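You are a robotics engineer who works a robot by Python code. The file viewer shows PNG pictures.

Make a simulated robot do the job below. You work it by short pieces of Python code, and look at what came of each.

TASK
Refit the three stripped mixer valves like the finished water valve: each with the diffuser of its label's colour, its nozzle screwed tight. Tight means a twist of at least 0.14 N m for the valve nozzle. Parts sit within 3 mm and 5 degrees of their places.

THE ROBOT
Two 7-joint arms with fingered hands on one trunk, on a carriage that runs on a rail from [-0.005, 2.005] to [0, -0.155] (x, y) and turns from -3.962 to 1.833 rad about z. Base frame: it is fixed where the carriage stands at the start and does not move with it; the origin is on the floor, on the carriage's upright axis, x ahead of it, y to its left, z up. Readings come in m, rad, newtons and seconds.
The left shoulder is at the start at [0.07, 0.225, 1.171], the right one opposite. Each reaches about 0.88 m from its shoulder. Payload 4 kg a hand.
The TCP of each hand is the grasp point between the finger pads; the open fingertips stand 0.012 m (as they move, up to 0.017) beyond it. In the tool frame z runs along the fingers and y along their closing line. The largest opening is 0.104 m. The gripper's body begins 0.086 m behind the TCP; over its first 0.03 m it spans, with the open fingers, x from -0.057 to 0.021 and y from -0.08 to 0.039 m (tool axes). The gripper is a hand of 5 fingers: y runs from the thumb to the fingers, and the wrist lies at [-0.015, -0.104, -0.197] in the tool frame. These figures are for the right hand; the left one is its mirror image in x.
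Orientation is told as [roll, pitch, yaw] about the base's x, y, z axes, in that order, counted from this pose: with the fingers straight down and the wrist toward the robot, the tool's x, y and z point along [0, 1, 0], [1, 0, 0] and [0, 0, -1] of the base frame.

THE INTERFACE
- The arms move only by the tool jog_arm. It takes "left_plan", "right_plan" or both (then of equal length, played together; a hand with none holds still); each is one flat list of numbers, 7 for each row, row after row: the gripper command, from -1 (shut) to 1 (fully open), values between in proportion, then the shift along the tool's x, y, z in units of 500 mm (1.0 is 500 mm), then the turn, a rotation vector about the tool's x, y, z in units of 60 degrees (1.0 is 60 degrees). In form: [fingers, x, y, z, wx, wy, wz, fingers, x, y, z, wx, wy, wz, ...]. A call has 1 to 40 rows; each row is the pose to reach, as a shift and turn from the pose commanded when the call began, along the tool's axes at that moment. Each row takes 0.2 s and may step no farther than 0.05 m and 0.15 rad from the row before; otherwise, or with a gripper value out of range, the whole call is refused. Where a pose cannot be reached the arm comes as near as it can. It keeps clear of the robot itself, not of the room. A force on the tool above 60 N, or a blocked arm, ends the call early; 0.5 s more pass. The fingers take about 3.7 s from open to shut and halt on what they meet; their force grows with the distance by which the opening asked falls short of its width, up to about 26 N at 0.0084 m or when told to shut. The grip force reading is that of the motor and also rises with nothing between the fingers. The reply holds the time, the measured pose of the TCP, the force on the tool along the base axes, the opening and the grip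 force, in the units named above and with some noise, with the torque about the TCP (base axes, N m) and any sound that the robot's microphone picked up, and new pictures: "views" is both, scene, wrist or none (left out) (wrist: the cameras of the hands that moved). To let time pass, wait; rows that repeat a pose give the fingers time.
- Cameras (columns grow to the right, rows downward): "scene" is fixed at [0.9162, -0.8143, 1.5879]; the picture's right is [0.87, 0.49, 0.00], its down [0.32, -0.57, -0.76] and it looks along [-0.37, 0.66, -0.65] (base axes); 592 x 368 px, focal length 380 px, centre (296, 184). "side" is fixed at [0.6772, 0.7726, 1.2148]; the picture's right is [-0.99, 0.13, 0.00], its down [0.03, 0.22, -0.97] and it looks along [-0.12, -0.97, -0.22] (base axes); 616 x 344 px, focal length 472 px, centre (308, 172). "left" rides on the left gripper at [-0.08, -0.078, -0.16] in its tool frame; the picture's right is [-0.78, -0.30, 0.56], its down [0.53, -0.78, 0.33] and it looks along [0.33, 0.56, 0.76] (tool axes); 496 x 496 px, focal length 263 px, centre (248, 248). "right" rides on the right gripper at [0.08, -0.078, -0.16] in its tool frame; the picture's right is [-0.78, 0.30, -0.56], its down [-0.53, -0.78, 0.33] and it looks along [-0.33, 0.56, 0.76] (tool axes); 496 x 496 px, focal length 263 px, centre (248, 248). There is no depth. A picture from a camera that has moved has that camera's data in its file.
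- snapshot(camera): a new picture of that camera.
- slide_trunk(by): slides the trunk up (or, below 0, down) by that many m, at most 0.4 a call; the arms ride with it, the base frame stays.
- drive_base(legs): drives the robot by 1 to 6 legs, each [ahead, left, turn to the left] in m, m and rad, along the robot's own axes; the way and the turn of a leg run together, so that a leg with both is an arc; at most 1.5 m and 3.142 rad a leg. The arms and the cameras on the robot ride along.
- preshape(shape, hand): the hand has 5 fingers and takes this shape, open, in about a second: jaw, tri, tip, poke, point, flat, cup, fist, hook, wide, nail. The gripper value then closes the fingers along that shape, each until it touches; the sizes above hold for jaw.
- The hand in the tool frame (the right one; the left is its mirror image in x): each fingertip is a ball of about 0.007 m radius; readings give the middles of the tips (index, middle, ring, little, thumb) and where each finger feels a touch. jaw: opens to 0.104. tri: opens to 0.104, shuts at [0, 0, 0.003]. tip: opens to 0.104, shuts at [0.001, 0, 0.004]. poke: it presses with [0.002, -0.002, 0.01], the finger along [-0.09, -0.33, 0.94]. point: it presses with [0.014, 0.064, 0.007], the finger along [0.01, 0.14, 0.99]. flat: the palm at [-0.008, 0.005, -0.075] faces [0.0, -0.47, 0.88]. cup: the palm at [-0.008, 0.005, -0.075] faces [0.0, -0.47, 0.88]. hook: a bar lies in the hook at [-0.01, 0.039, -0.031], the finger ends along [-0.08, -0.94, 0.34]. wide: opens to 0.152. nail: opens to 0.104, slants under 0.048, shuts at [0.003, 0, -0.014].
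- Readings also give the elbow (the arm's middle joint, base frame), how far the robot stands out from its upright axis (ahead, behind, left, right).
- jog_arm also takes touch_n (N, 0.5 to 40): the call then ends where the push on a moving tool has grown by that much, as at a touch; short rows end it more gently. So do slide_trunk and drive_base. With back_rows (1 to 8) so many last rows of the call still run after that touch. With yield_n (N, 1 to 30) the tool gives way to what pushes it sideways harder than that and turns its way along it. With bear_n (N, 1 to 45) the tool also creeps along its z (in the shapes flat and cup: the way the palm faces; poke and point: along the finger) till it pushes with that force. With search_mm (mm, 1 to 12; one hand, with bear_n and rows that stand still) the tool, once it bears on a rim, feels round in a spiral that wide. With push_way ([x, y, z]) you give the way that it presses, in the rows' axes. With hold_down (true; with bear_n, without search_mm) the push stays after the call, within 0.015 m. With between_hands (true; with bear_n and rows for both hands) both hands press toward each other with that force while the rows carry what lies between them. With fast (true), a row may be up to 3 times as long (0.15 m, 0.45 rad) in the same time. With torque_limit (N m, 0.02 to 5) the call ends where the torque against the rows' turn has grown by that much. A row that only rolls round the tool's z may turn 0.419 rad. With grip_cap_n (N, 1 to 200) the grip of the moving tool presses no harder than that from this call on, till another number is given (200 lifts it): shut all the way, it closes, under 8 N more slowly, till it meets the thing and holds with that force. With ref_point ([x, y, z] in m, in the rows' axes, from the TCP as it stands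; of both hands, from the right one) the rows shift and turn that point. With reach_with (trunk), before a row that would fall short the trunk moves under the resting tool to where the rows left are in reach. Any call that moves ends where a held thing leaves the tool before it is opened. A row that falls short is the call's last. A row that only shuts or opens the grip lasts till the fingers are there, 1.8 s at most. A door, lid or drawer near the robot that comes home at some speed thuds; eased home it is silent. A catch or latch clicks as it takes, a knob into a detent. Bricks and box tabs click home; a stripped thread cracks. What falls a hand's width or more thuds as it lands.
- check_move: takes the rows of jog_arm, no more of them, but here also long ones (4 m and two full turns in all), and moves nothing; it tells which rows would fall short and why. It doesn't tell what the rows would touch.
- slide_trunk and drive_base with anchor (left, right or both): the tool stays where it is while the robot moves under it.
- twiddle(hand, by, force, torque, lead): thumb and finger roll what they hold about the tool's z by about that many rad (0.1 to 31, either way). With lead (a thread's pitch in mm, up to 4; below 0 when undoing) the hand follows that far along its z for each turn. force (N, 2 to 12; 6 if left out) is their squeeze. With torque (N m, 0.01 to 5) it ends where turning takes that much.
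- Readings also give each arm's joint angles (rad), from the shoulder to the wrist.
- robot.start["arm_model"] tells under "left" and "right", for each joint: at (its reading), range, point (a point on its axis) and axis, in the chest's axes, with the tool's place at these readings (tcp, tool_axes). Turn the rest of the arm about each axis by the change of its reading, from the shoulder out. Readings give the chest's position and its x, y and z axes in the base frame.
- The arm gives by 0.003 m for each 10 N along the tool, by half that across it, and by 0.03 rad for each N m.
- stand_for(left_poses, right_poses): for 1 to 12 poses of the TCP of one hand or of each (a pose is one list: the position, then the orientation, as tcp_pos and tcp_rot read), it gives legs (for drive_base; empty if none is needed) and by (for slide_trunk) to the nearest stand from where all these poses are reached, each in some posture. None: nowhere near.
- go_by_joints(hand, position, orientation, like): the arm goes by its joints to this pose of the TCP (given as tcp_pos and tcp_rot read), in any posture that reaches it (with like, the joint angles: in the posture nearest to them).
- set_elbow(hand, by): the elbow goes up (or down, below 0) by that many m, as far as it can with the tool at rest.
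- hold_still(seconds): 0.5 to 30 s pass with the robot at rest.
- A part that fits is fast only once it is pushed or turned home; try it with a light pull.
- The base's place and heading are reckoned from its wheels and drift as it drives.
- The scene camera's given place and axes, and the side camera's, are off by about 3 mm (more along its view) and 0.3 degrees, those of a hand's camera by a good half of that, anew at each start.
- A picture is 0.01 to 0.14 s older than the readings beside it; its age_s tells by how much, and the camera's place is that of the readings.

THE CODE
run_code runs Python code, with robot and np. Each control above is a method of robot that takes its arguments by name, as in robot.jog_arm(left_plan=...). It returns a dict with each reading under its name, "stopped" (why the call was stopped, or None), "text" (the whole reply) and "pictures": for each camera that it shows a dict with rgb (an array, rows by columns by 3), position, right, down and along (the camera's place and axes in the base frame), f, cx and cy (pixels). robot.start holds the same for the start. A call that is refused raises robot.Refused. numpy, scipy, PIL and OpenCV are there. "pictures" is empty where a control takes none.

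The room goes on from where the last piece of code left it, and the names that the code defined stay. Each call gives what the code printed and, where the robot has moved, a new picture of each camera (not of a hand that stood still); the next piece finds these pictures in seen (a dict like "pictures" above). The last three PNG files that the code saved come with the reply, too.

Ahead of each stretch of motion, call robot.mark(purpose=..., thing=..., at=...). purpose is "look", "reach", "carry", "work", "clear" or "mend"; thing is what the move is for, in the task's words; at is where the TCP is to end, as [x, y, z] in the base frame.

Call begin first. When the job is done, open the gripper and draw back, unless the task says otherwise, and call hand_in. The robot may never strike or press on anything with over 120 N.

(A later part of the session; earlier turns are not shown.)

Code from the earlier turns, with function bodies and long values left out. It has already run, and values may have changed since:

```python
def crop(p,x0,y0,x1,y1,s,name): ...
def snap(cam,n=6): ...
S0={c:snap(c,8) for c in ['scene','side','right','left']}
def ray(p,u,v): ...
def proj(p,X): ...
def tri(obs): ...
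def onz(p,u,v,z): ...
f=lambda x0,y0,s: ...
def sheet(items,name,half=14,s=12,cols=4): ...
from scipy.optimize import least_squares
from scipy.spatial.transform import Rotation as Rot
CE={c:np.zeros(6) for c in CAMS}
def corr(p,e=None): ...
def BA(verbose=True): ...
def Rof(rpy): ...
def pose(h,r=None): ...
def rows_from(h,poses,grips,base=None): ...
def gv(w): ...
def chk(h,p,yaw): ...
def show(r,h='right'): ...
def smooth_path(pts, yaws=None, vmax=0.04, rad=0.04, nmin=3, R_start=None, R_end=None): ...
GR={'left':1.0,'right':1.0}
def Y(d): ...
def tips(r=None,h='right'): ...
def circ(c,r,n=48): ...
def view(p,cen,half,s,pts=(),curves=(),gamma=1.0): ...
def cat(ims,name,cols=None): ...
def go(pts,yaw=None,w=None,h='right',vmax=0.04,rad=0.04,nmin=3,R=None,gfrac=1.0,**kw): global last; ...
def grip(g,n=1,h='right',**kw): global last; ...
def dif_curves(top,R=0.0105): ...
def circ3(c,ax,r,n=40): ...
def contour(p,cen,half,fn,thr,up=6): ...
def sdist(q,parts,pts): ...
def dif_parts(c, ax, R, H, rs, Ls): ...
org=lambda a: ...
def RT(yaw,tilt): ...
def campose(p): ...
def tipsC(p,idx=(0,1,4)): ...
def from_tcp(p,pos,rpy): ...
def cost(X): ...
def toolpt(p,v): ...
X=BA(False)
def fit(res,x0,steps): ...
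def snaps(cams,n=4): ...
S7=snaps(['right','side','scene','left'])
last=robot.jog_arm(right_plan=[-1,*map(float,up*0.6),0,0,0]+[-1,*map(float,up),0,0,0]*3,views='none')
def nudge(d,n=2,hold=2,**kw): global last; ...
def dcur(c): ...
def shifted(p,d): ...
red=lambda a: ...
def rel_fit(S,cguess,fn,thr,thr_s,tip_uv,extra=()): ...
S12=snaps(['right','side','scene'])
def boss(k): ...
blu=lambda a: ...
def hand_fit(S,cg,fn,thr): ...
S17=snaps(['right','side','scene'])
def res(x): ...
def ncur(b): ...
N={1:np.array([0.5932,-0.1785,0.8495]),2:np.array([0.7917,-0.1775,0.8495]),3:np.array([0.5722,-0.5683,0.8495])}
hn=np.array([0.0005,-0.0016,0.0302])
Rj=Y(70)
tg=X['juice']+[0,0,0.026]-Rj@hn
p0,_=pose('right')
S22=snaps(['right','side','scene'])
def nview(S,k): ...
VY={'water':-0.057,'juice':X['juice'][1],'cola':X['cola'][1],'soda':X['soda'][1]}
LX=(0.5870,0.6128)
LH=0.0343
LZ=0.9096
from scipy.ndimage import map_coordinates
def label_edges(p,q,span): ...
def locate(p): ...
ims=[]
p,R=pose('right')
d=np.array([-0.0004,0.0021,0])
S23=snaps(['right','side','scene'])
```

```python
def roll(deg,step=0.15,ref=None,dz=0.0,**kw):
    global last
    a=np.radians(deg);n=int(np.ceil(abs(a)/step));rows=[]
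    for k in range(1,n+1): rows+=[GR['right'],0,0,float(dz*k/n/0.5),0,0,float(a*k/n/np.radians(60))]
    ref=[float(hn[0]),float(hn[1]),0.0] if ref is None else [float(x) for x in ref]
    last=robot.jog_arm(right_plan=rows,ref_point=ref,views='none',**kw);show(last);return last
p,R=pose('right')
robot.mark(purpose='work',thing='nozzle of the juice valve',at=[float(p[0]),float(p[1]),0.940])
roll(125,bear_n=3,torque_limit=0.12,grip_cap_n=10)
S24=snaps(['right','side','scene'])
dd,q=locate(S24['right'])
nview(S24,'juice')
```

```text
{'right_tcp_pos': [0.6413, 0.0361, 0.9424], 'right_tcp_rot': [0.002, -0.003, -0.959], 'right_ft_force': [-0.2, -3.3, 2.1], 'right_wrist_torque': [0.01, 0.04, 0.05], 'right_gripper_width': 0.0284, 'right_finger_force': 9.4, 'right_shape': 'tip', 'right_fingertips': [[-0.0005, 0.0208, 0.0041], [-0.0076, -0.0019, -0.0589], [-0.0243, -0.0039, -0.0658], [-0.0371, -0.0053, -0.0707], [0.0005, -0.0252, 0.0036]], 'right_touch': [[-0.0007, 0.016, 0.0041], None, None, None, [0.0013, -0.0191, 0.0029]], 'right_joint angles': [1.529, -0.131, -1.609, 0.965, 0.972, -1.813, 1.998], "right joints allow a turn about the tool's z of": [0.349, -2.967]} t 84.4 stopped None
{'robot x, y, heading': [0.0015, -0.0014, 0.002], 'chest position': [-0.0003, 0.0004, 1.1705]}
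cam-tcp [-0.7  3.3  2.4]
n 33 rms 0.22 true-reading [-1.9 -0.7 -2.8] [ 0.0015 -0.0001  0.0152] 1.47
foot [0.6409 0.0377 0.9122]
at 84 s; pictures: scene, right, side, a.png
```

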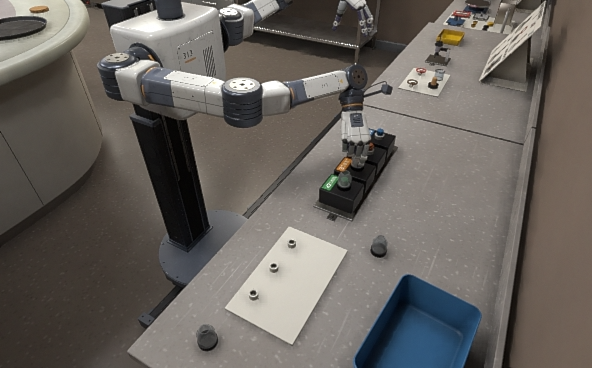

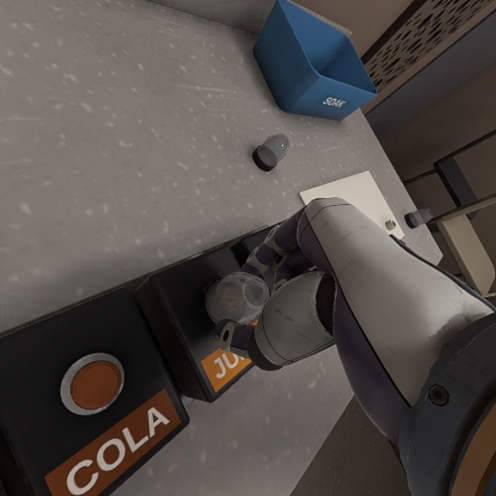

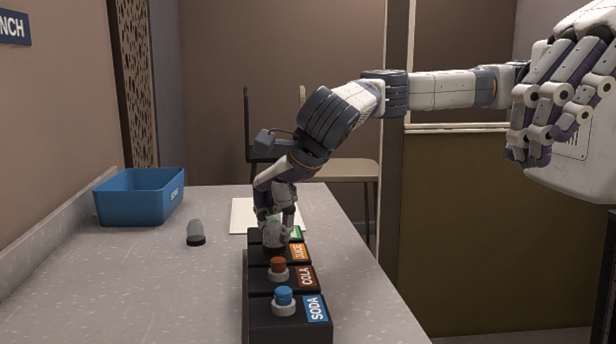

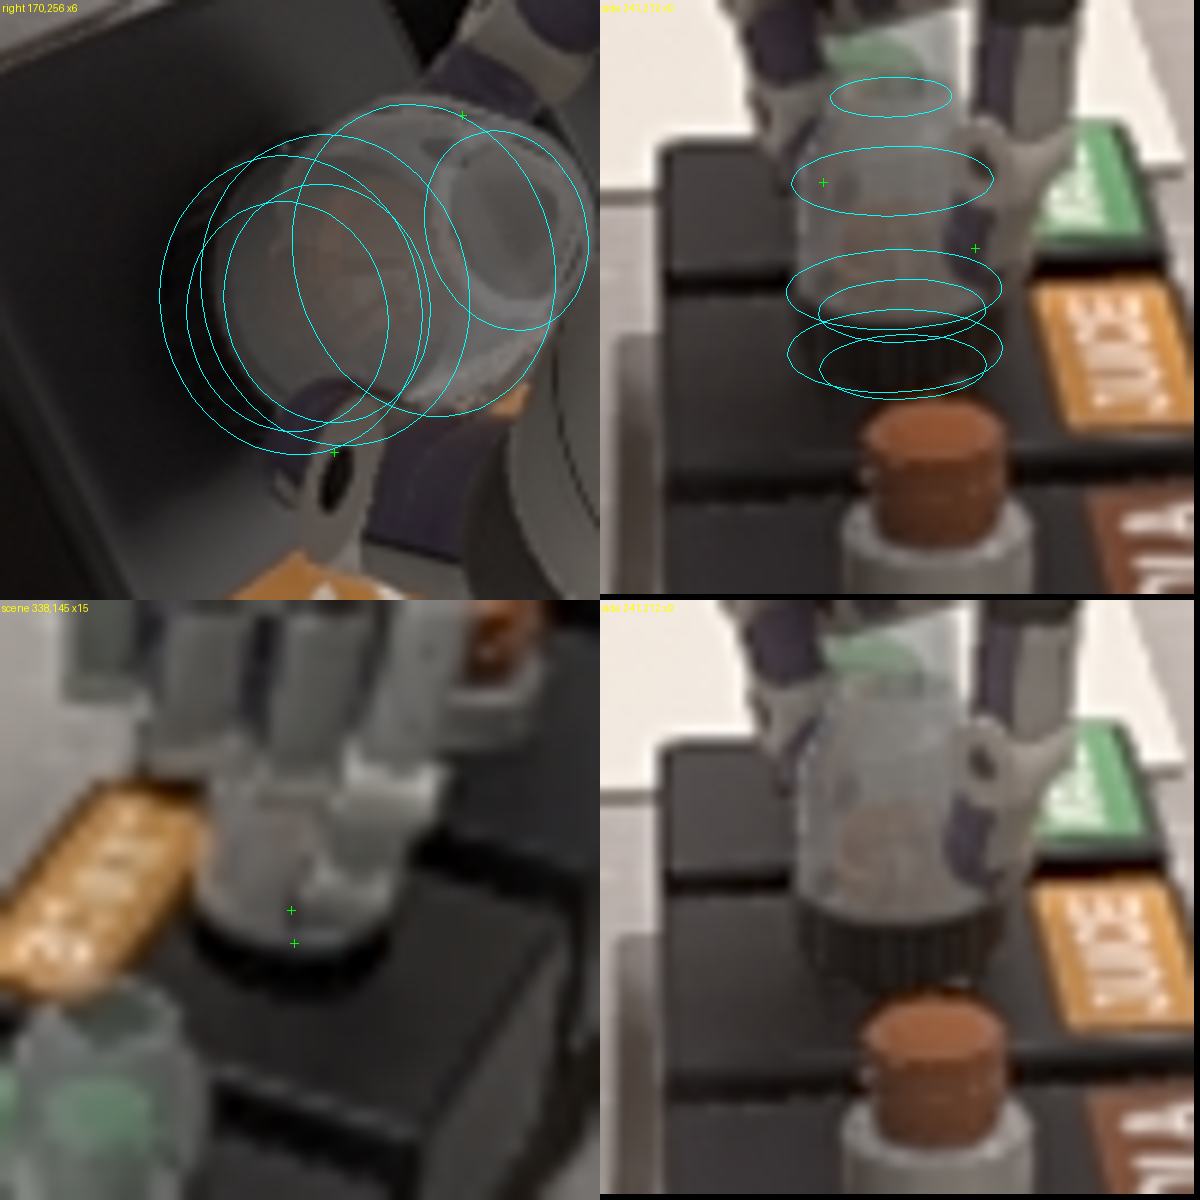

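```python
def roll(deg,step=0.15,shift=(0,0,0),ease=False,hold=0,**kw):
    global last
    a=np.radians(deg);n=int(np.ceil(abs(a)/step*(1.5 if ease else 1)));rows=[]
    p,R=pose('right');v=R.T@np.array(shift,float)/0.5
    for k in range(1,n+1+hold):
        t=min(1,k/n);t=3*t*t-2*t**3 if ease else t
        rows+=[GR['right'],*map(float,v*t),0,0,float(a*t/np.radians(60))]
    last=robot.jog_arm(right_plan=rows,ref_point=[float(hn[0]),float(hn[1]),0.0],views='none',**kw);show(last);return last
def show(r,h='right'):
    ks=['tcp_pos','tcp_rot','ft_force','mean force','wrist_torque','gripper_width','finger_force','touch']
    print('t',r.get('t'),{k:r[h+'_'+k] for k in ks if h+'_'+k in r},'tips',r[h+'_fingertips'][0],r[h+'_fingertips'][4],'stopped:',r.get('stopped'),
      {k:r[k] for k in r if (not k.startswith(('left','right_','stopped')) and k not in('text','pictures','t','stands out','chest axes','trunk travel left (down, up)','chest position'))})
grip(gv(0.052),1)
roll(-135,step=0.38,ease=True,shift=(0,0,0.002))
grip(-1,2,grip_cap_n=14)
roll(140,step=0.13,shift=(0,-0.002,-0.0015),bear_n=2,torque_limit=0.11)
S25=snaps(['right','side','scene'])
nview(S25,'juice')
```

```text
t 85.9 {'tcp_pos': [0.6399, 0.0377, 0.9414], 'tcp_rot': [-0.002, 0.001, -0.96], 'ft_force': [0.2, 0.6, -0.3], 'mean force': [-0.11, -0.4, 0.8], 'wrist_torque': [-0.02, -0.05, 0.01], 'gripper_width': 0.0527, 'finger_force': 0.0} tips [-0.0005, 0.0338, 0.0036] [-0.0005, -0.0348, 0.0034] stopped: None {"right joints allow a turn about the tool's z of": [0.349, -2.967], 'robot x, y, heading': [0.0015, -0.0014, 0.002]}
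t 88.4 {'tcp_pos': [0.6404, 0.0421, 0.9441], 'tcp_rot': [-0.001, -0.001, 1.401], 'ft_force': [0.0, -0.7, 0.1], 'wrist_torque': [-0.03, -0.02, -0.06], 'gripper_width': 0.0527, 'finger_force': 0.1} tips [-0.0005, 0.0338, 0.0036] [-0.0005, -0.0348, 0.0034] stopped: None {"right joints allow a turn about the tool's z of": [2.793, -0.698], 'robot x, y, heading': [0.0015, -0.0014, 0.002]}
t 90.3 {'tcp_pos': [0.6402, 0.0418, 0.9436], 'tcp_rot': [0.001, -0.001, 1.398], 'ft_force': [-1.0, -0.9, -0.6], 'mean force': [-0.23, -0.15, -0.21], 'wrist_torque': [-0.05, 0.03, 0.01], 'gripper_width': 0.0308, 'finger_force': 14.0, 'touch': [[-0.0001, 0.0158, 0.0043], None, None, None, [-0.0005, -0.0205, 0.0035]]} tips [0.0006, 0.0203, 0.0044] [0.0002, -0.0254, 0.0028] stopped: None {"right joints allow a turn about the tool's z of": [2.793, -0.698], 'robot x, y, heading': [0.0015, -0.0014, 0.002]}
t 94.7 {'tcp_pos': [0.6392, 0.0366, 0.9403], 'tcp_rot': [0.002, -0.001, -1.049], 'ft_force': [3.1, 4.5, 1.8], 'wrist_torque': [0.05, -0.04, 0.05], 'gripper_width': 0.0299, 'finger_force': 13.7, 'touch': [[0.0, 0.0161, 0.0043], None, None, None, [0.0004, -0.02, 0.0035]]} tips [0.0006, 0.0203, 0.0044] [0.0011, -0.0252, 0.0032] stopped: None {"right joints allow a turn about the tool's z of": [0.349, -3.142], 'robot x, y, heading': [0.0015, -0.0014, 0.002]}
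cam-tcp [1.2 1.  1.5]
foot [0.6389 0.0382 0.9101]
at 95 s; pictures: scene, right, side, a.png
```

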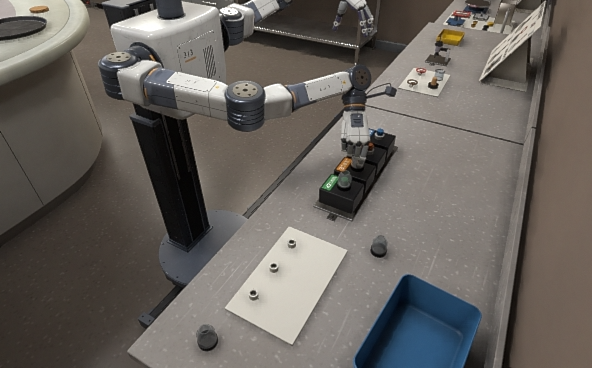

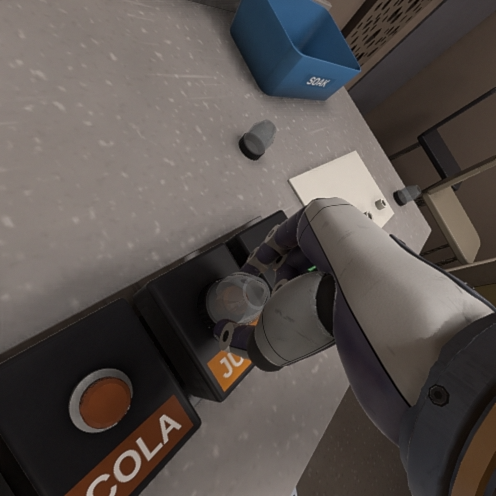

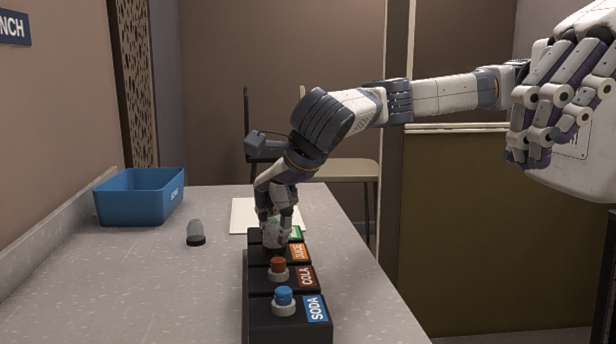

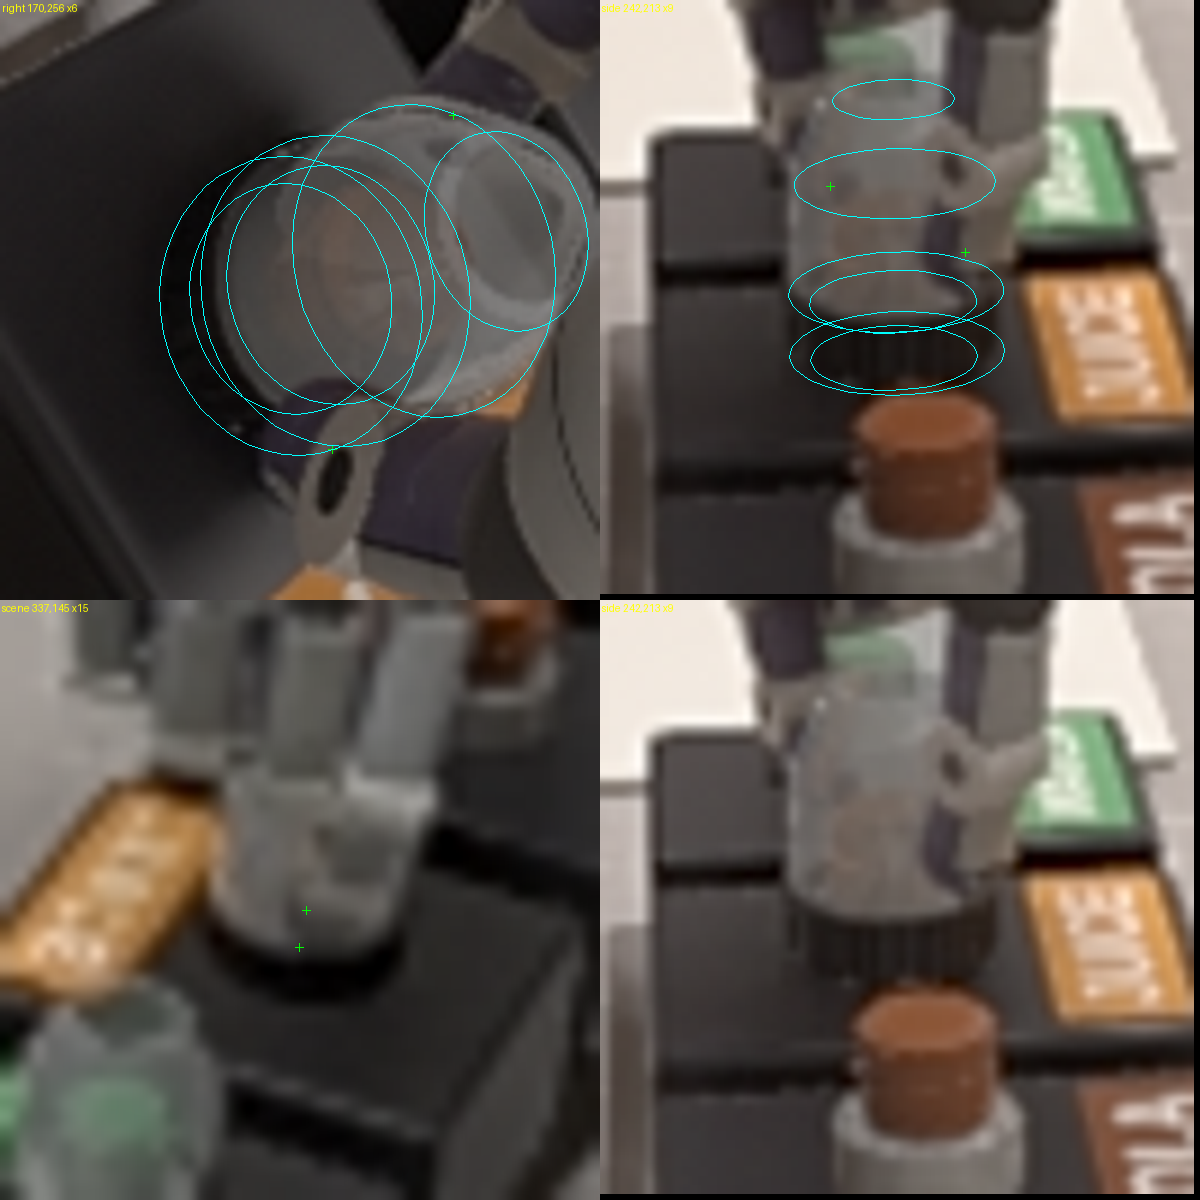

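```python
grip(gv(0.052),1)
roll(-140,step=0.38,ease=True,shift=(0,0.001,0.002))
grip(-1,2,grip_cap_n=16)
roll(140,step=0.10,shift=(0.0005,-0.0003,-0.0015),bear_n=2,torque_limit=0.12)
S26=snaps(['right','side','scene'])
nview(S26,'juice')
```

```text
t 96.5 {'tcp_pos': [0.639, 0.0361, 0.9401], 'tcp_rot': [0.002, -0.002, -1.05], 'ft_force': [-1.4, -0.3, -0.1], 'mean force': [0.43, 0.49, 0.52], 'wrist_torque': [-0.01, -0.04, 0.0], 'gripper_width': 0.0517, 'finger_force': 0.0} tips [-0.0003, 0.0334, 0.004] [0.0005, -0.0339, 0.0026] stopped: None {"right joints allow a turn about the tool's z of": [0.349, -3.142], 'robot x, y, heading': [0.0015, -0.0014, 0.002]}
t 98.9 {'tcp_pos': [0.6393, 0.0393, 0.9439], 'tcp_rot': [0.004, -0.005, 1.401], 'ft_force': [-0.2, -0.7, 0.3], 'wrist_torque': [0.02, 0.02, 0.0], 'gripper_width': 0.0517, 'finger_force': 0.1} tips [-0.0003, 0.0334, 0.004] [0.0005, -0.0339, 0.0026] stopped: None {"right joints allow a turn about the tool's z of": [2.793, -0.524], 'robot x, y, heading': [0.0015, -0.0014, 0.002]}
t 100.8 {'tcp_pos': [0.6392, 0.0388, 0.9435], 'tcp_rot': [0.006, -0.003, 1.397], 'ft_force': [-1.3, -1.7, 0.9], 'mean force': [-0.07, -0.47, -0.06], 'wrist_torque': [0.0, 0.02, 0.0], 'gripper_width': 0.0295, 'finger_force': 15.9, 'touch': [[0.0, 0.017, 0.0049], None, None, None, [-0.0001, -0.019, 0.0036]]} tips [0.0009, 0.0202, 0.0041] [0.0004, -0.0238, 0.0031] stopped: None {"right joints allow a turn about the tool's z of": [2.793, -0.524], 'robot x, y, heading': [0.0015, -0.0014, 0.002]}
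t 106.2 {'tcp_pos': [0.6407, 0.0372, 0.9407], 'tcp_rot': [0.002, 0.001, -1.049], 'ft_force': [1.1, 0.9, 2.2], 'wrist_torque': [0.03, -0.02, 0.03], 'gripper_width': 0.0289, 'finger_force': 16.8, 'touch': [[0.0018, 0.0169, 0.0032], None, None, None, [0.0011, -0.0187, 0.003]]} tips [0.002, 0.0212, 0.0043] [0.0006, -0.0243, 0.003] stopped: None {"right joints allow a turn about the tool's z of": [0.349, -3.142], 'robot x, y, heading': [0.0015, -0.0014, 0.002]}
cam-tcp [0.8 0.6 0.7]
foot [0.6404 0.0389 0.9105]
at 106 s; pictures: scene, side, a.png
```

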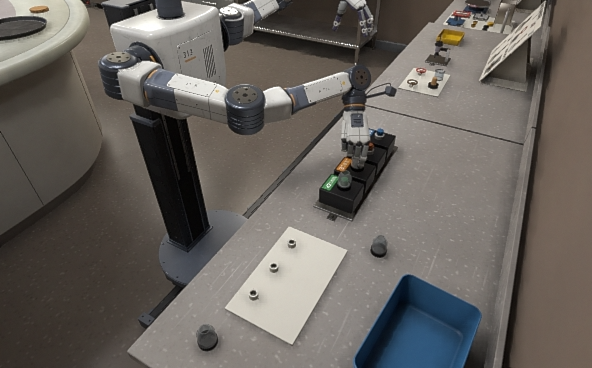

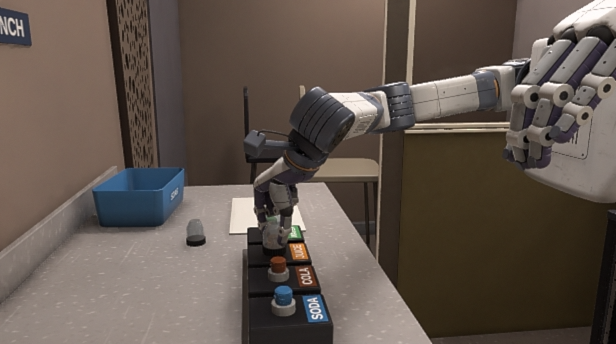

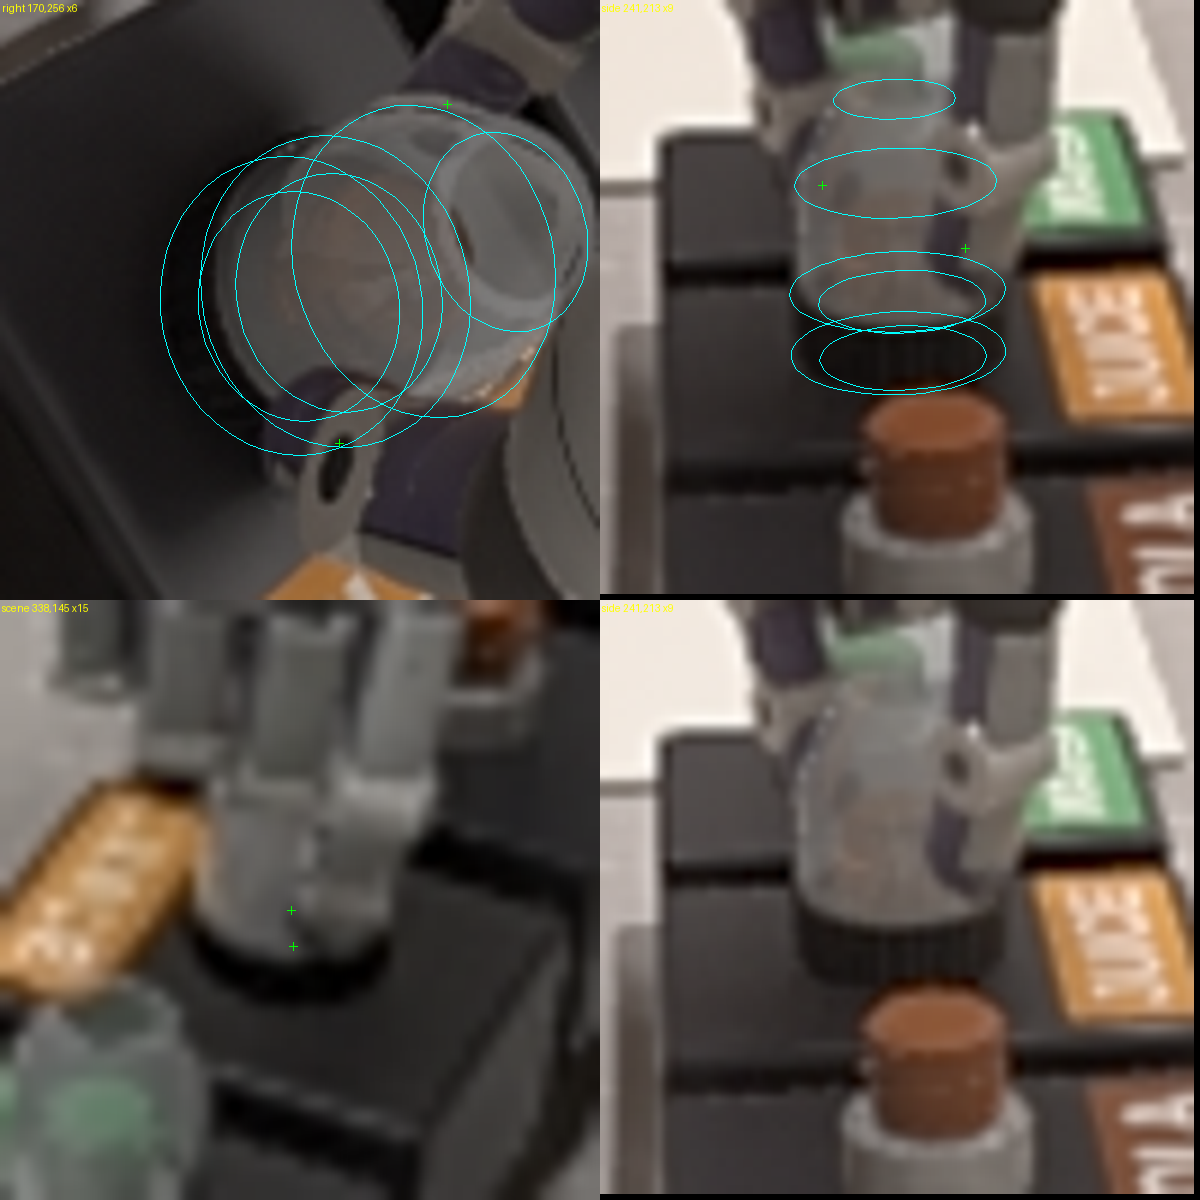

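```python
def collar(S,k):
    p=S['side'];q=corr(p);g=np.asarray(p['rgb'],float).mean(-1)
    zs=np.arange(0.915,0.934,0.0001);out=[]
    for dx in(-0.008,0,0.008):
        uv=proj(q,np.stack([0*zs+0.6394+dx,0*zs+VY[k]+np.sqrt(0.0183**2-dx**2),zs],1))-0.5
        v=np.mean([map_coordinates(g,[uv[:,1],uv[:,0]+o],order=1) for o in(-1,0,1)],0)
        th=(v[:25].mean()+v[-40:].mean())/2;out.append(round(float(zs[np.argmax(v>th)]),4))
    return out
print('water',collar(S0,'water'))
for S in(S23,S24,S25,S26):print(collar(S,'juice'))
```

```text
water [0.9212, 0.9206, 0.9207]
[0.9261, 0.9261, 0.9252]
[0.9246, 0.9249, 0.9249]
[0.9228, 0.9241, 0.9239]
[0.9214, 0.9228, 0.9227]
at 106 s; pictures: none, as the robot has not moved
```

```python
grip(gv(0.052),1)
roll(-155,step=0.38,ease=True,shift=(-0.0003,0.0003,0.0015))
grip(-1,2,grip_cap_n=18)
roll(165,step=0.10,shift=(0.0005,-0.0003,-0.0012),bear_n=2,torque_limit=0.12)
S27=snaps(['right','side','scene']);print(collar(S27,'juice'))
```

```text
t 107.8 {'tcp_pos': [0.6398, 0.0367, 0.9399], 'tcp_rot': [0.002, 0.003, -1.047], 'ft_force': [0.5, 0.2, -0.2], 'mean force': [0.43, 0.51, 0.71], 'wrist_torque': [0.0, -0.01, 0.0], 'gripper_width': 0.0519, 'finger_force': 0.0} tips [0.0003, 0.0328, 0.004] [0.0008, -0.0336, 0.0032] stopped: None {"right joints allow a turn about the tool's z of": [0.349, -3.142], 'robot x, y, heading': [0.0015, -0.0014, 0.002]}
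t 110.5 {'tcp_pos': [0.6398, 0.0413, 0.9425], 'tcp_rot': [0.0, -0.006, 1.658], 'ft_force': [0.1, 0.4, -0.4], 'wrist_torque': [-0.02, -0.03, 0.0], 'gripper_width': 0.0519, 'finger_force': 0.1} tips [0.0003, 0.0328, 0.004] [0.0008, -0.0336, 0.0032] stopped: None {"right joints allow a turn about the tool's z of": [2.967, -0.349], 'robot x, y, heading': [0.0015, -0.0014, 0.002]}
t 112.2 {'tcp_pos': [0.6398, 0.0414, 0.9421], 'tcp_rot': [0.0, -0.004, 1.656], 'ft_force': [-0.4, 0.9, -0.4], 'mean force': [0.17, 0.39, 0.15], 'wrist_torque': [-0.01, 0.03, -0.06], 'gripper_width': 0.0285, 'finger_force': 18.4, 'touch': [[0.001, 0.0166, 0.0042], None, None, None, [0.0002, -0.0197, 0.0032]]} tips [0.0001, 0.0199, 0.0037] [-0.0001, -0.0247, 0.0033] stopped: None {"right joints allow a turn about the tool's z of": [2.967, -0.349], 'robot x, y, heading': [0.0015, -0.0014, 0.002]}
t 117.4 {'tcp_pos': [0.6412, 0.0379, 0.9404], 'tcp_rot': [0.001, -0.006, -0.523], 'ft_force': [2.4, 2.1, 0.3], 'wrist_torque': [-0.02, -0.02, 0.1], 'gripper_width': 0.0274, 'finger_force': 18.2, 'touch': [[0.0005, 0.0161, 0.0036], None, None, None, [-0.0012, -0.0187, 0.0032]]} tips [0.0001, 0.0199, 0.0037] [-0.0009, -0.0239, 0.0028] stopped: stopped in row 23 (right hand): the torque grew by the amount asked; the commanded pose is now the measured one {"right joints allow a turn about the tool's z of": [0.873, -2.443], 'robot x, y, heading': [0.0015, -0.0014, 0.002]}
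cam-tcp [-1.   1.1  1.8]
[0.9216, 0.9216, 0.9213]
at 117 s; pictures: scene, right, side
```

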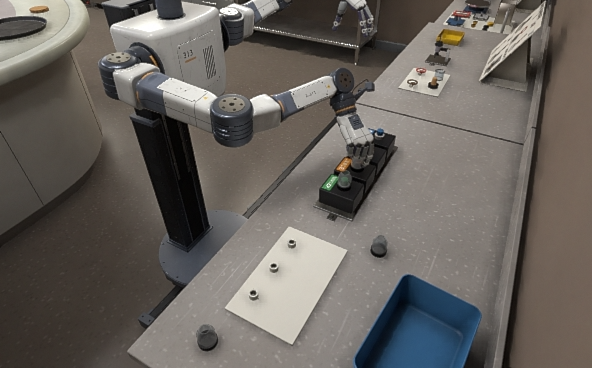

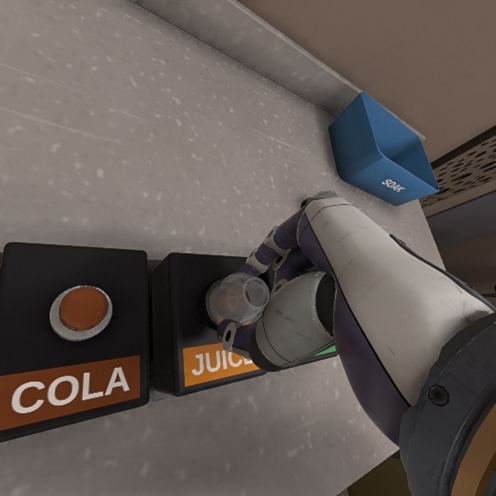

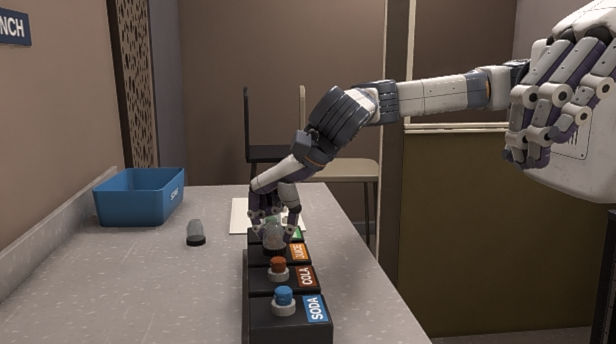

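```python
roll(8,step=0.025,hold=2,torque_limit=0.12,grip_cap_n=22)
last=robot.hold_still(seconds=0.5);print(last['text'])
```

```text
t 120.2 {'tcp_pos': [0.6411, 0.0377, 0.9403], 'tcp_rot': [0.001, -0.004, -0.656], 'ft_force': [0.0, -0.8, 0.1], 'mean force': [1.1, 0.32, 0.12], 'wrist_torque': [0.01, 0.02, 0.23], 'gripper_width': 0.0262, 'finger_force': 22.2, 'touch': [[0.0, 0.016, 0.0038], None, None, None, [-0.0013, -0.019, 0.0035]]} tips [0.0001, 0.0199, 0.0037] [-0.0009, -0.0239, 0.0028] stopped: None {"right joints allow a turn about the tool's z of": [0.698, -2.618], 'robot x, y, heading': [0.0015, -0.0014, 0.002]}
t: 120.7
left_tcp_pos: [0.4204, 0.4507, 1.1504]
left_tcp_rot: [-0.001, -0.001, -0.001]
left_ft_force: [0.0, -0.6, 0.4]
left_mean force: [-0.2, -0.08, -0.04]
left_wrist_torque: [0.01, 0.0, 0.0]
left_gripper_width: 0.1035
left_finger_force: 0.1
left_shape: jaw
left_fingertips: [[-0.0062, 0.058, 0.0028], [0.0106, 0.0595, 0.0045], [0.0277, 0.0599, -0.0004], [0.0428, 0.0567, -0.019], [-0.0002, -0.0589, 0.002]]
left_joint angles: [1.41, 1.662, -0.836, 2.018, 1.6, -1.48, 0.38]
left_elbow: [0.0567, 0.5663, 1.1884]
right_tcp_pos: [0.6409, 0.0374, 0.9404]
right_tcp_rot: [0.001, -0.004, -0.656]
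right_ft_force: [-0.2, -0.8, -0.6]
right_mean force: [-0.32, -0.82, 0.38]
right_wrist_torque: [0.02, -0.03, 0.2]
right_gripper_width: 0.026
right_finger_force: 22.2
right_shape: tip
right_fingertips: [[0.0019, 0.0197, 0.0034], [-0.0079, -0.0022, -0.0596], [-0.025, -0.0045, -0.0663], [-0.0362, -0.0049, -0.0719], [-0.0004, -0.0238, 0.0031]]
right_touch: [[0.0012, 0.0162, 0.0042], -, -, -, [0.0002, -0.018, 0.003]]
right_joint angles: [1.447, -0.021, -1.492, 1.162, 0.791, -1.747, 1.766]
right_elbow: [0.4069, -0.1979, 1.1312]
trunk travel left (down, up): [-0.668, 0.272]
robot x, y, heading: [0.0015, -0.0014, 0.002]
stands out: [0.684, 0.228, 2.225, 0.375]
chest position: [0.0, -0.0005, 1.1733]
chest axes: [[1.0, 0.0, 0.0], [0.0, 1.0, 0.0001], [0.0, -0.0001, 1.0]]
at 121 s; pictures: scene, right, side
```

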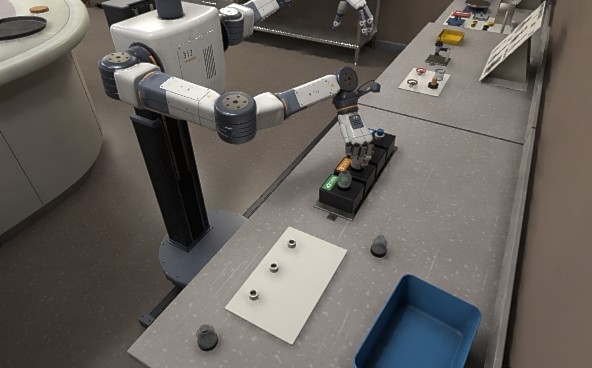

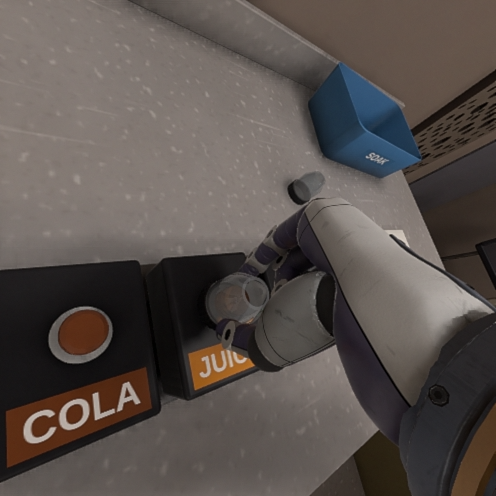

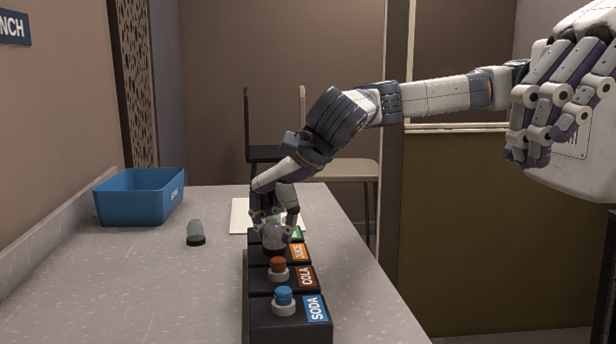

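```python
p,R=pose('right')
robot.mark(purpose='clear',thing='nozzle of the juice valve',at=[float(p[0]),float(p[1]),1.01])
grip(gv(0.063),1)
Rn=Y(0);hn=np.array([0.0005,-0.0016,0.030]);tg=N[3]-Rn@hn+[0.001,0,0]
robot.mark(purpose='reach',thing='nozzle for the cola valve',at=[float(x) for x in tg])
go([p+[0,0,0.075],[tg[0],tg[1],0.99],tg+[0,0,0.05]],R=Rn,rad=0.04,vmax=0.044)
S28=snaps(['right','side','scene'])
T=tips()[[0,4]];print(tg,collar(S28,'juice'))
cat([view(S28['right'],N[3]+[0,0,.03],56,5,T,ncur(N[3])),view(S28['side'],N[3]+[0,0,.05],28,10,T,ncur(N[3])),view(S28['side'],X['juice']+[0,0,.02],28,10,[],[])],'a.png')
```

```text
t 122.3 {'tcp_pos': [0.6409, 0.0375, 0.9403], 'tcp_rot': [0.002, -0.003, -0.662], 'ft_force': [-0.3, -0.8, -0.2], 'mean force': [-0.01, -0.34, -0.05], 'wrist_torque': [0.01, -0.01, -0.01], 'gripper_width': 0.0658, 'finger_force': 0.0} tips [-0.0003, 0.0382, 0.004] [-0.0005, -0.0403, 0.0028] stopped: None {"right joints allow a turn about the tool's z of": [0.698, -2.618], 'robot x, y, heading': [0.0015, -0.0014, 0.002]}
t 127.7 {'tcp_pos': [0.5739, -0.5704, 0.9305], 'tcp_rot': [-0.001, 0.007, 0.004], 'ft_force': [0.4, -0.2, 0.5], 'wrist_torque': [0.01, 0.0, 0.0], 'gripper_width': 0.0658, 'finger_force': 0.0} tips [-0.0003, 0.0382, 0.004] [-0.0005, -0.0403, 0.0028] stopped: None {"right joints allow a turn about the tool's z of": [2.618, -1.222], 'robot x, y, heading': [0.0015, -0.0014, 0.002]}
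cam-tcp [-0.2  1.   0.1]
[ 0.5748 -0.5688  0.8795] [0.9214, 0.9214, 0.9211]
at 128 s; pictures: scene, right, side, a.png
```

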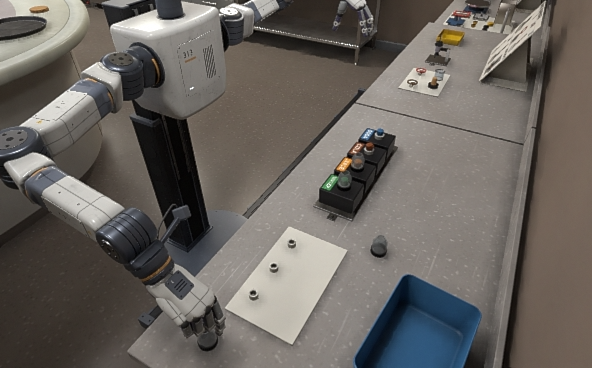

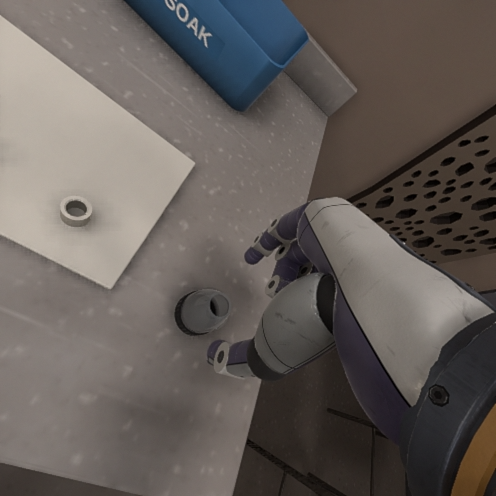

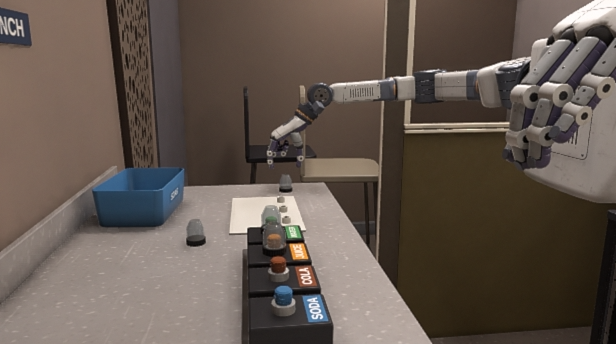

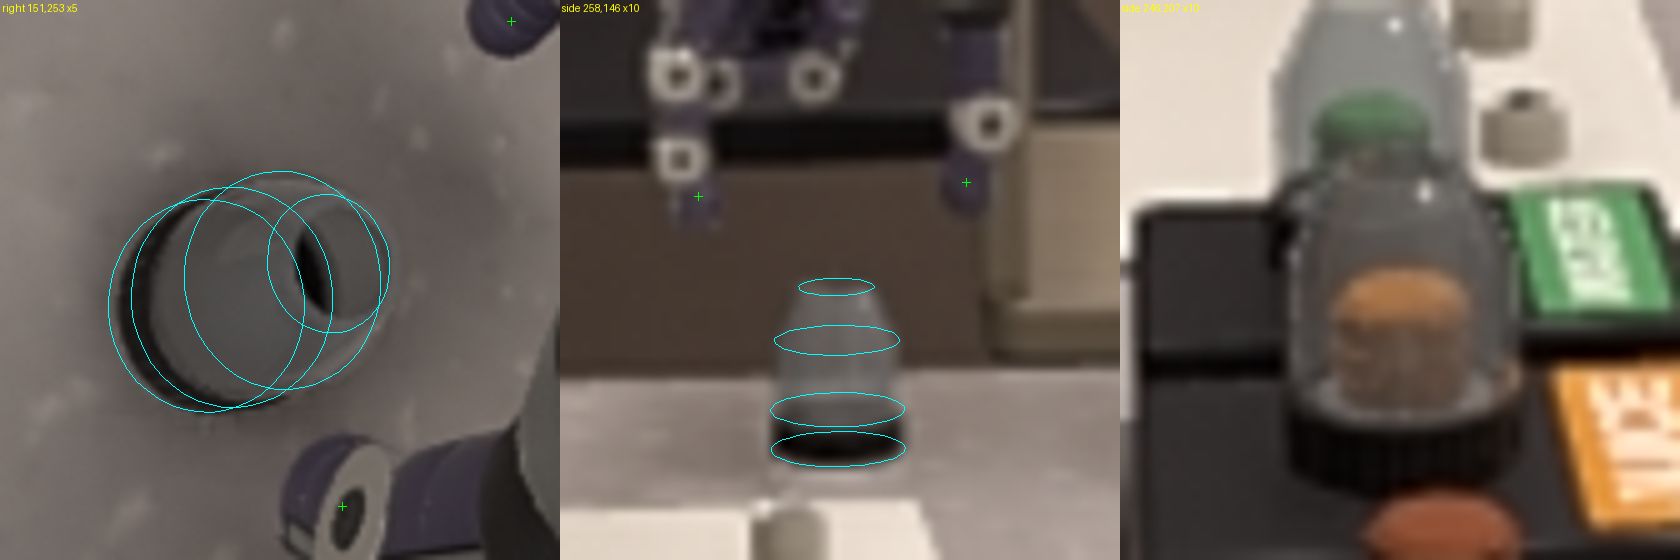

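```python
go([[0.5748,-0.5706,0.880]],R=Rn,vmax=0.011)
S29=snaps(['right','side'])
T=tips()[[0,4]];p,R=pose('right')
cat([view(S29['right'],p,60,6,T,ncur(p+R@hn)),view(S29['side'],p,24,15,T,[])],'a.png')
ps=[(p+[0,0,.14],R),(X['cola']+[0,0,.1],Y(70))]+[(X['cola']+[0,0,.025],Y(y)) for y in [80,90]+list(range(80,-61,-10))]
print([round(y) for y in [0,70,80,90]+list(range(80,-61,-10))])
print(robot.check_move(right_plan=rows_from('right',ps,[-1]*len(ps)))['text'][:600])
```

```text
t 129.3 {'tcp_pos': [0.5747, -0.5683, 0.8798], 'tcp_rot': [0.006, -0.001, -0.005], 'ft_force': [0.6, 0.1, 0.3], 'wrist_torque': [0.0, -0.01, 0.04], 'gripper_width': 0.0658, 'finger_force': 0.1} tips [-0.0003, 0.0382, 0.004] [-0.0005, -0.0403, 0.0028] stopped: None {"right joints allow a turn about the tool's z of": [2.618, -1.047], 'robot x, y, heading': [0.0015, -0.0014, 0.002]}
cam-tcp [ 1.2 -1.4  2.3]
[0, 70, 80, 90, 80, 70, 60, 50, 40, 30, 20, 10, 0, -10, -20, -30, -40, -50, -60]
right hand would fall short: row 18, 19 (row 18: the arm would meet the robot's body; short by 0.0 m and 0.157 rad; no clear posture reaches the last pose from here; it does with the tool turned by [0.506, -0.14, 0.0] rad about the base axes; with reach_with the robot looks for a place from which the rows are in reach)
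right fingertips at the last pose, as now bent (base frame): [[0.659, 0.099, 0.938], [0.63, 0.13, 0.988], [0.614, 0.126, 0.996], [0.603, 0.121, 1.003], [0.62, 0.167, 0.938]]
at 129 s; pictures: scene, right, side, a.png
```

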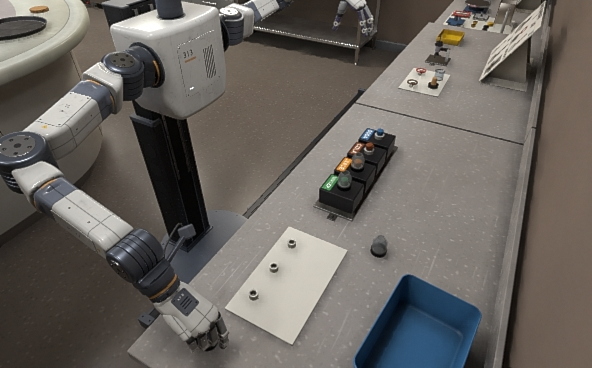

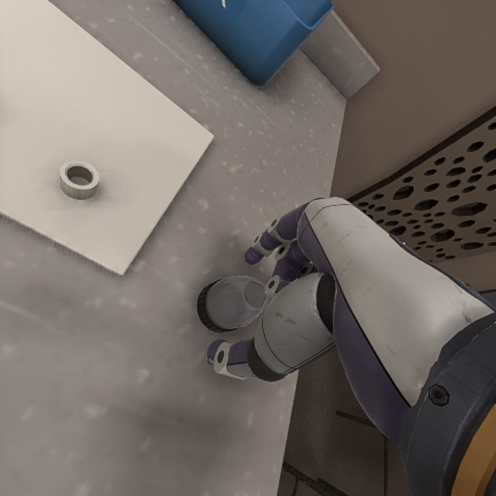

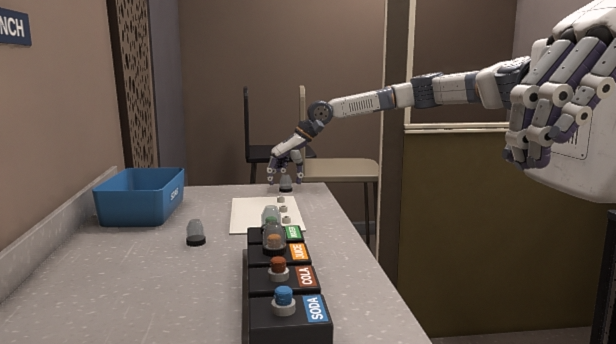

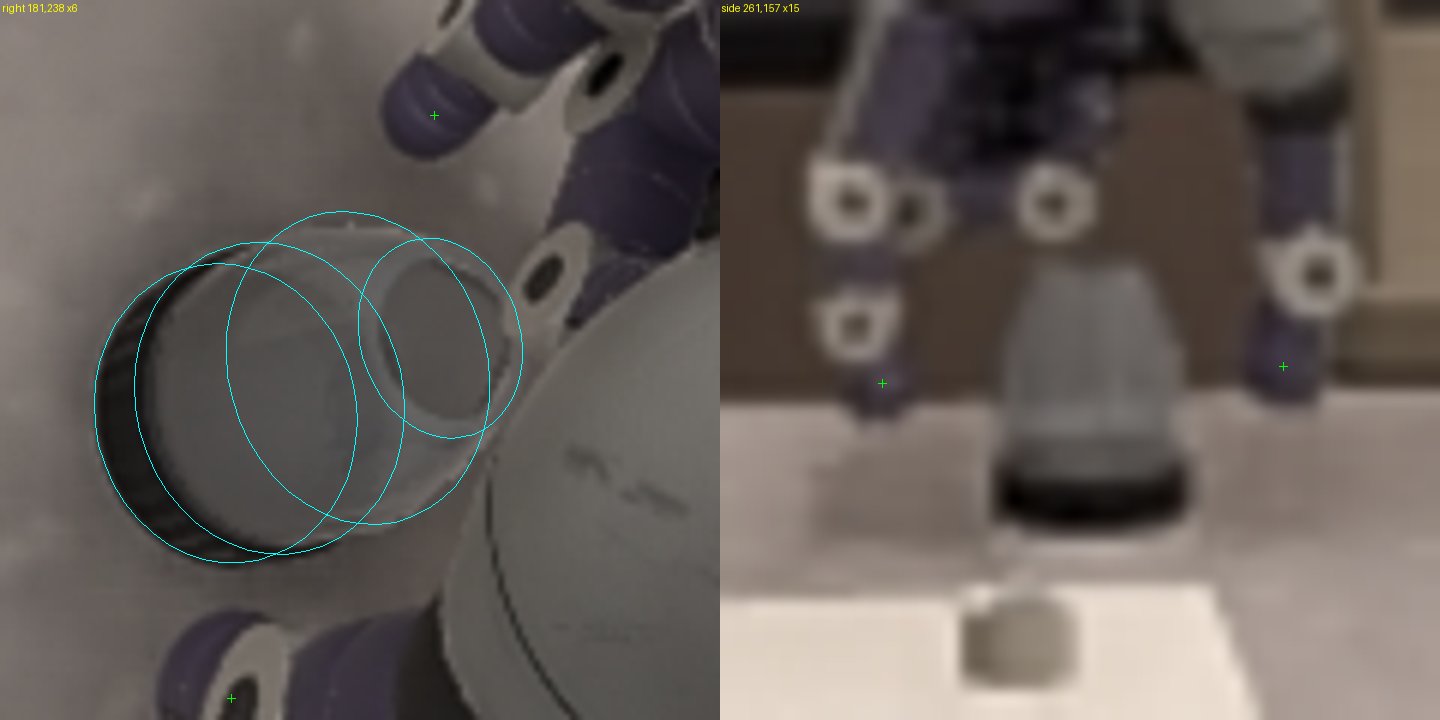

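```python
grip(-1,3,grip_cap_n=7.5)
assert last.get('right_touch') and last['right_touch'][0] and last['right_touch'][4] and 0.02<last['right_gripper_width']<0.04
Rc=Y(75);hn=np.array([0.0003,-0.002,0.030])
tg=X['cola']+[0,0.0015,0.027]-Rc@hn
robot.mark(purpose='carry',thing='nozzle for the cola valve',at=[float(x) for x in tg-[0,0,0.032]])
p0,_=pose('right')
go([[p0[0],p0[1],1.015],[tg[0],tg[1],1.03],tg],R=Rc,rad=0.05,vmax=0.044)
S30=snaps(['right','side','scene'])
dd,q=locate(S30['right'])
nview(S30,'cola')
p,R=pose('right');print('needed',X['cola']-(p+R@hn+dd))
```

```text
t 131.8 {'tcp_pos': [0.5749, -0.5681, 0.8798], 'tcp_rot': [0.006, -0.001, -0.005], 'ft_force': [0.4, 0.7, 0.1], 'mean force': [0.12, -0.02, -0.15], 'wrist_torque': [0.0, -0.01, -0.01], 'gripper_width': 0.0315, 'finger_force': 7.3, 'touch': [[-0.0003, 0.0167, 0.0041], None, None, None, [-0.0015, -0.0197, 0.0027]]} tips [-0.0006, 0.02, 0.004] [0.0001, -0.0249, 0.0028] stopped: None {"right joints allow a turn about the tool's z of": [2.618, -1.047], 'robot x, y, heading': [0.0015, -0.0014, 0.002]}
t 138.3 {'tcp_pos': [0.6406, 0.1345, 0.9738], 'tcp_rot': [-0.003, 0.003, 1.308], 'ft_force': [-0.3, -0.4, -0.5], 'wrist_torque': [-0.04, 0.0, 0.03], 'gripper_width': 0.0321, 'finger_force': 7.4, 'touch': [[0.0011, 0.0166, 0.0044], None, None, None, [-0.0006, -0.0191, 0.0028]]} tips [0.0004, 0.0219, 0.0039] [0.0005, -0.0238, 0.0022] stopped: None {"right joints allow a turn about the tool's z of": [1.92, -0.349], 'robot x, y, heading': [0.0015, -0.0014, 0.002]}
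cam-tcp [-1.1 -1.   1.3]
n 74 rms 0.33 true-reading [-0.5 -1.6 -1.5] [ 0.0006  0.0003 -0.0018] 1.03
foot [0.6399 0.1325 0.9438]
needed [ 9.98430076e-06  1.28488336e-03 -2.23904282e-02]
at 138 s; pictures: scene, right, side, a.png
```

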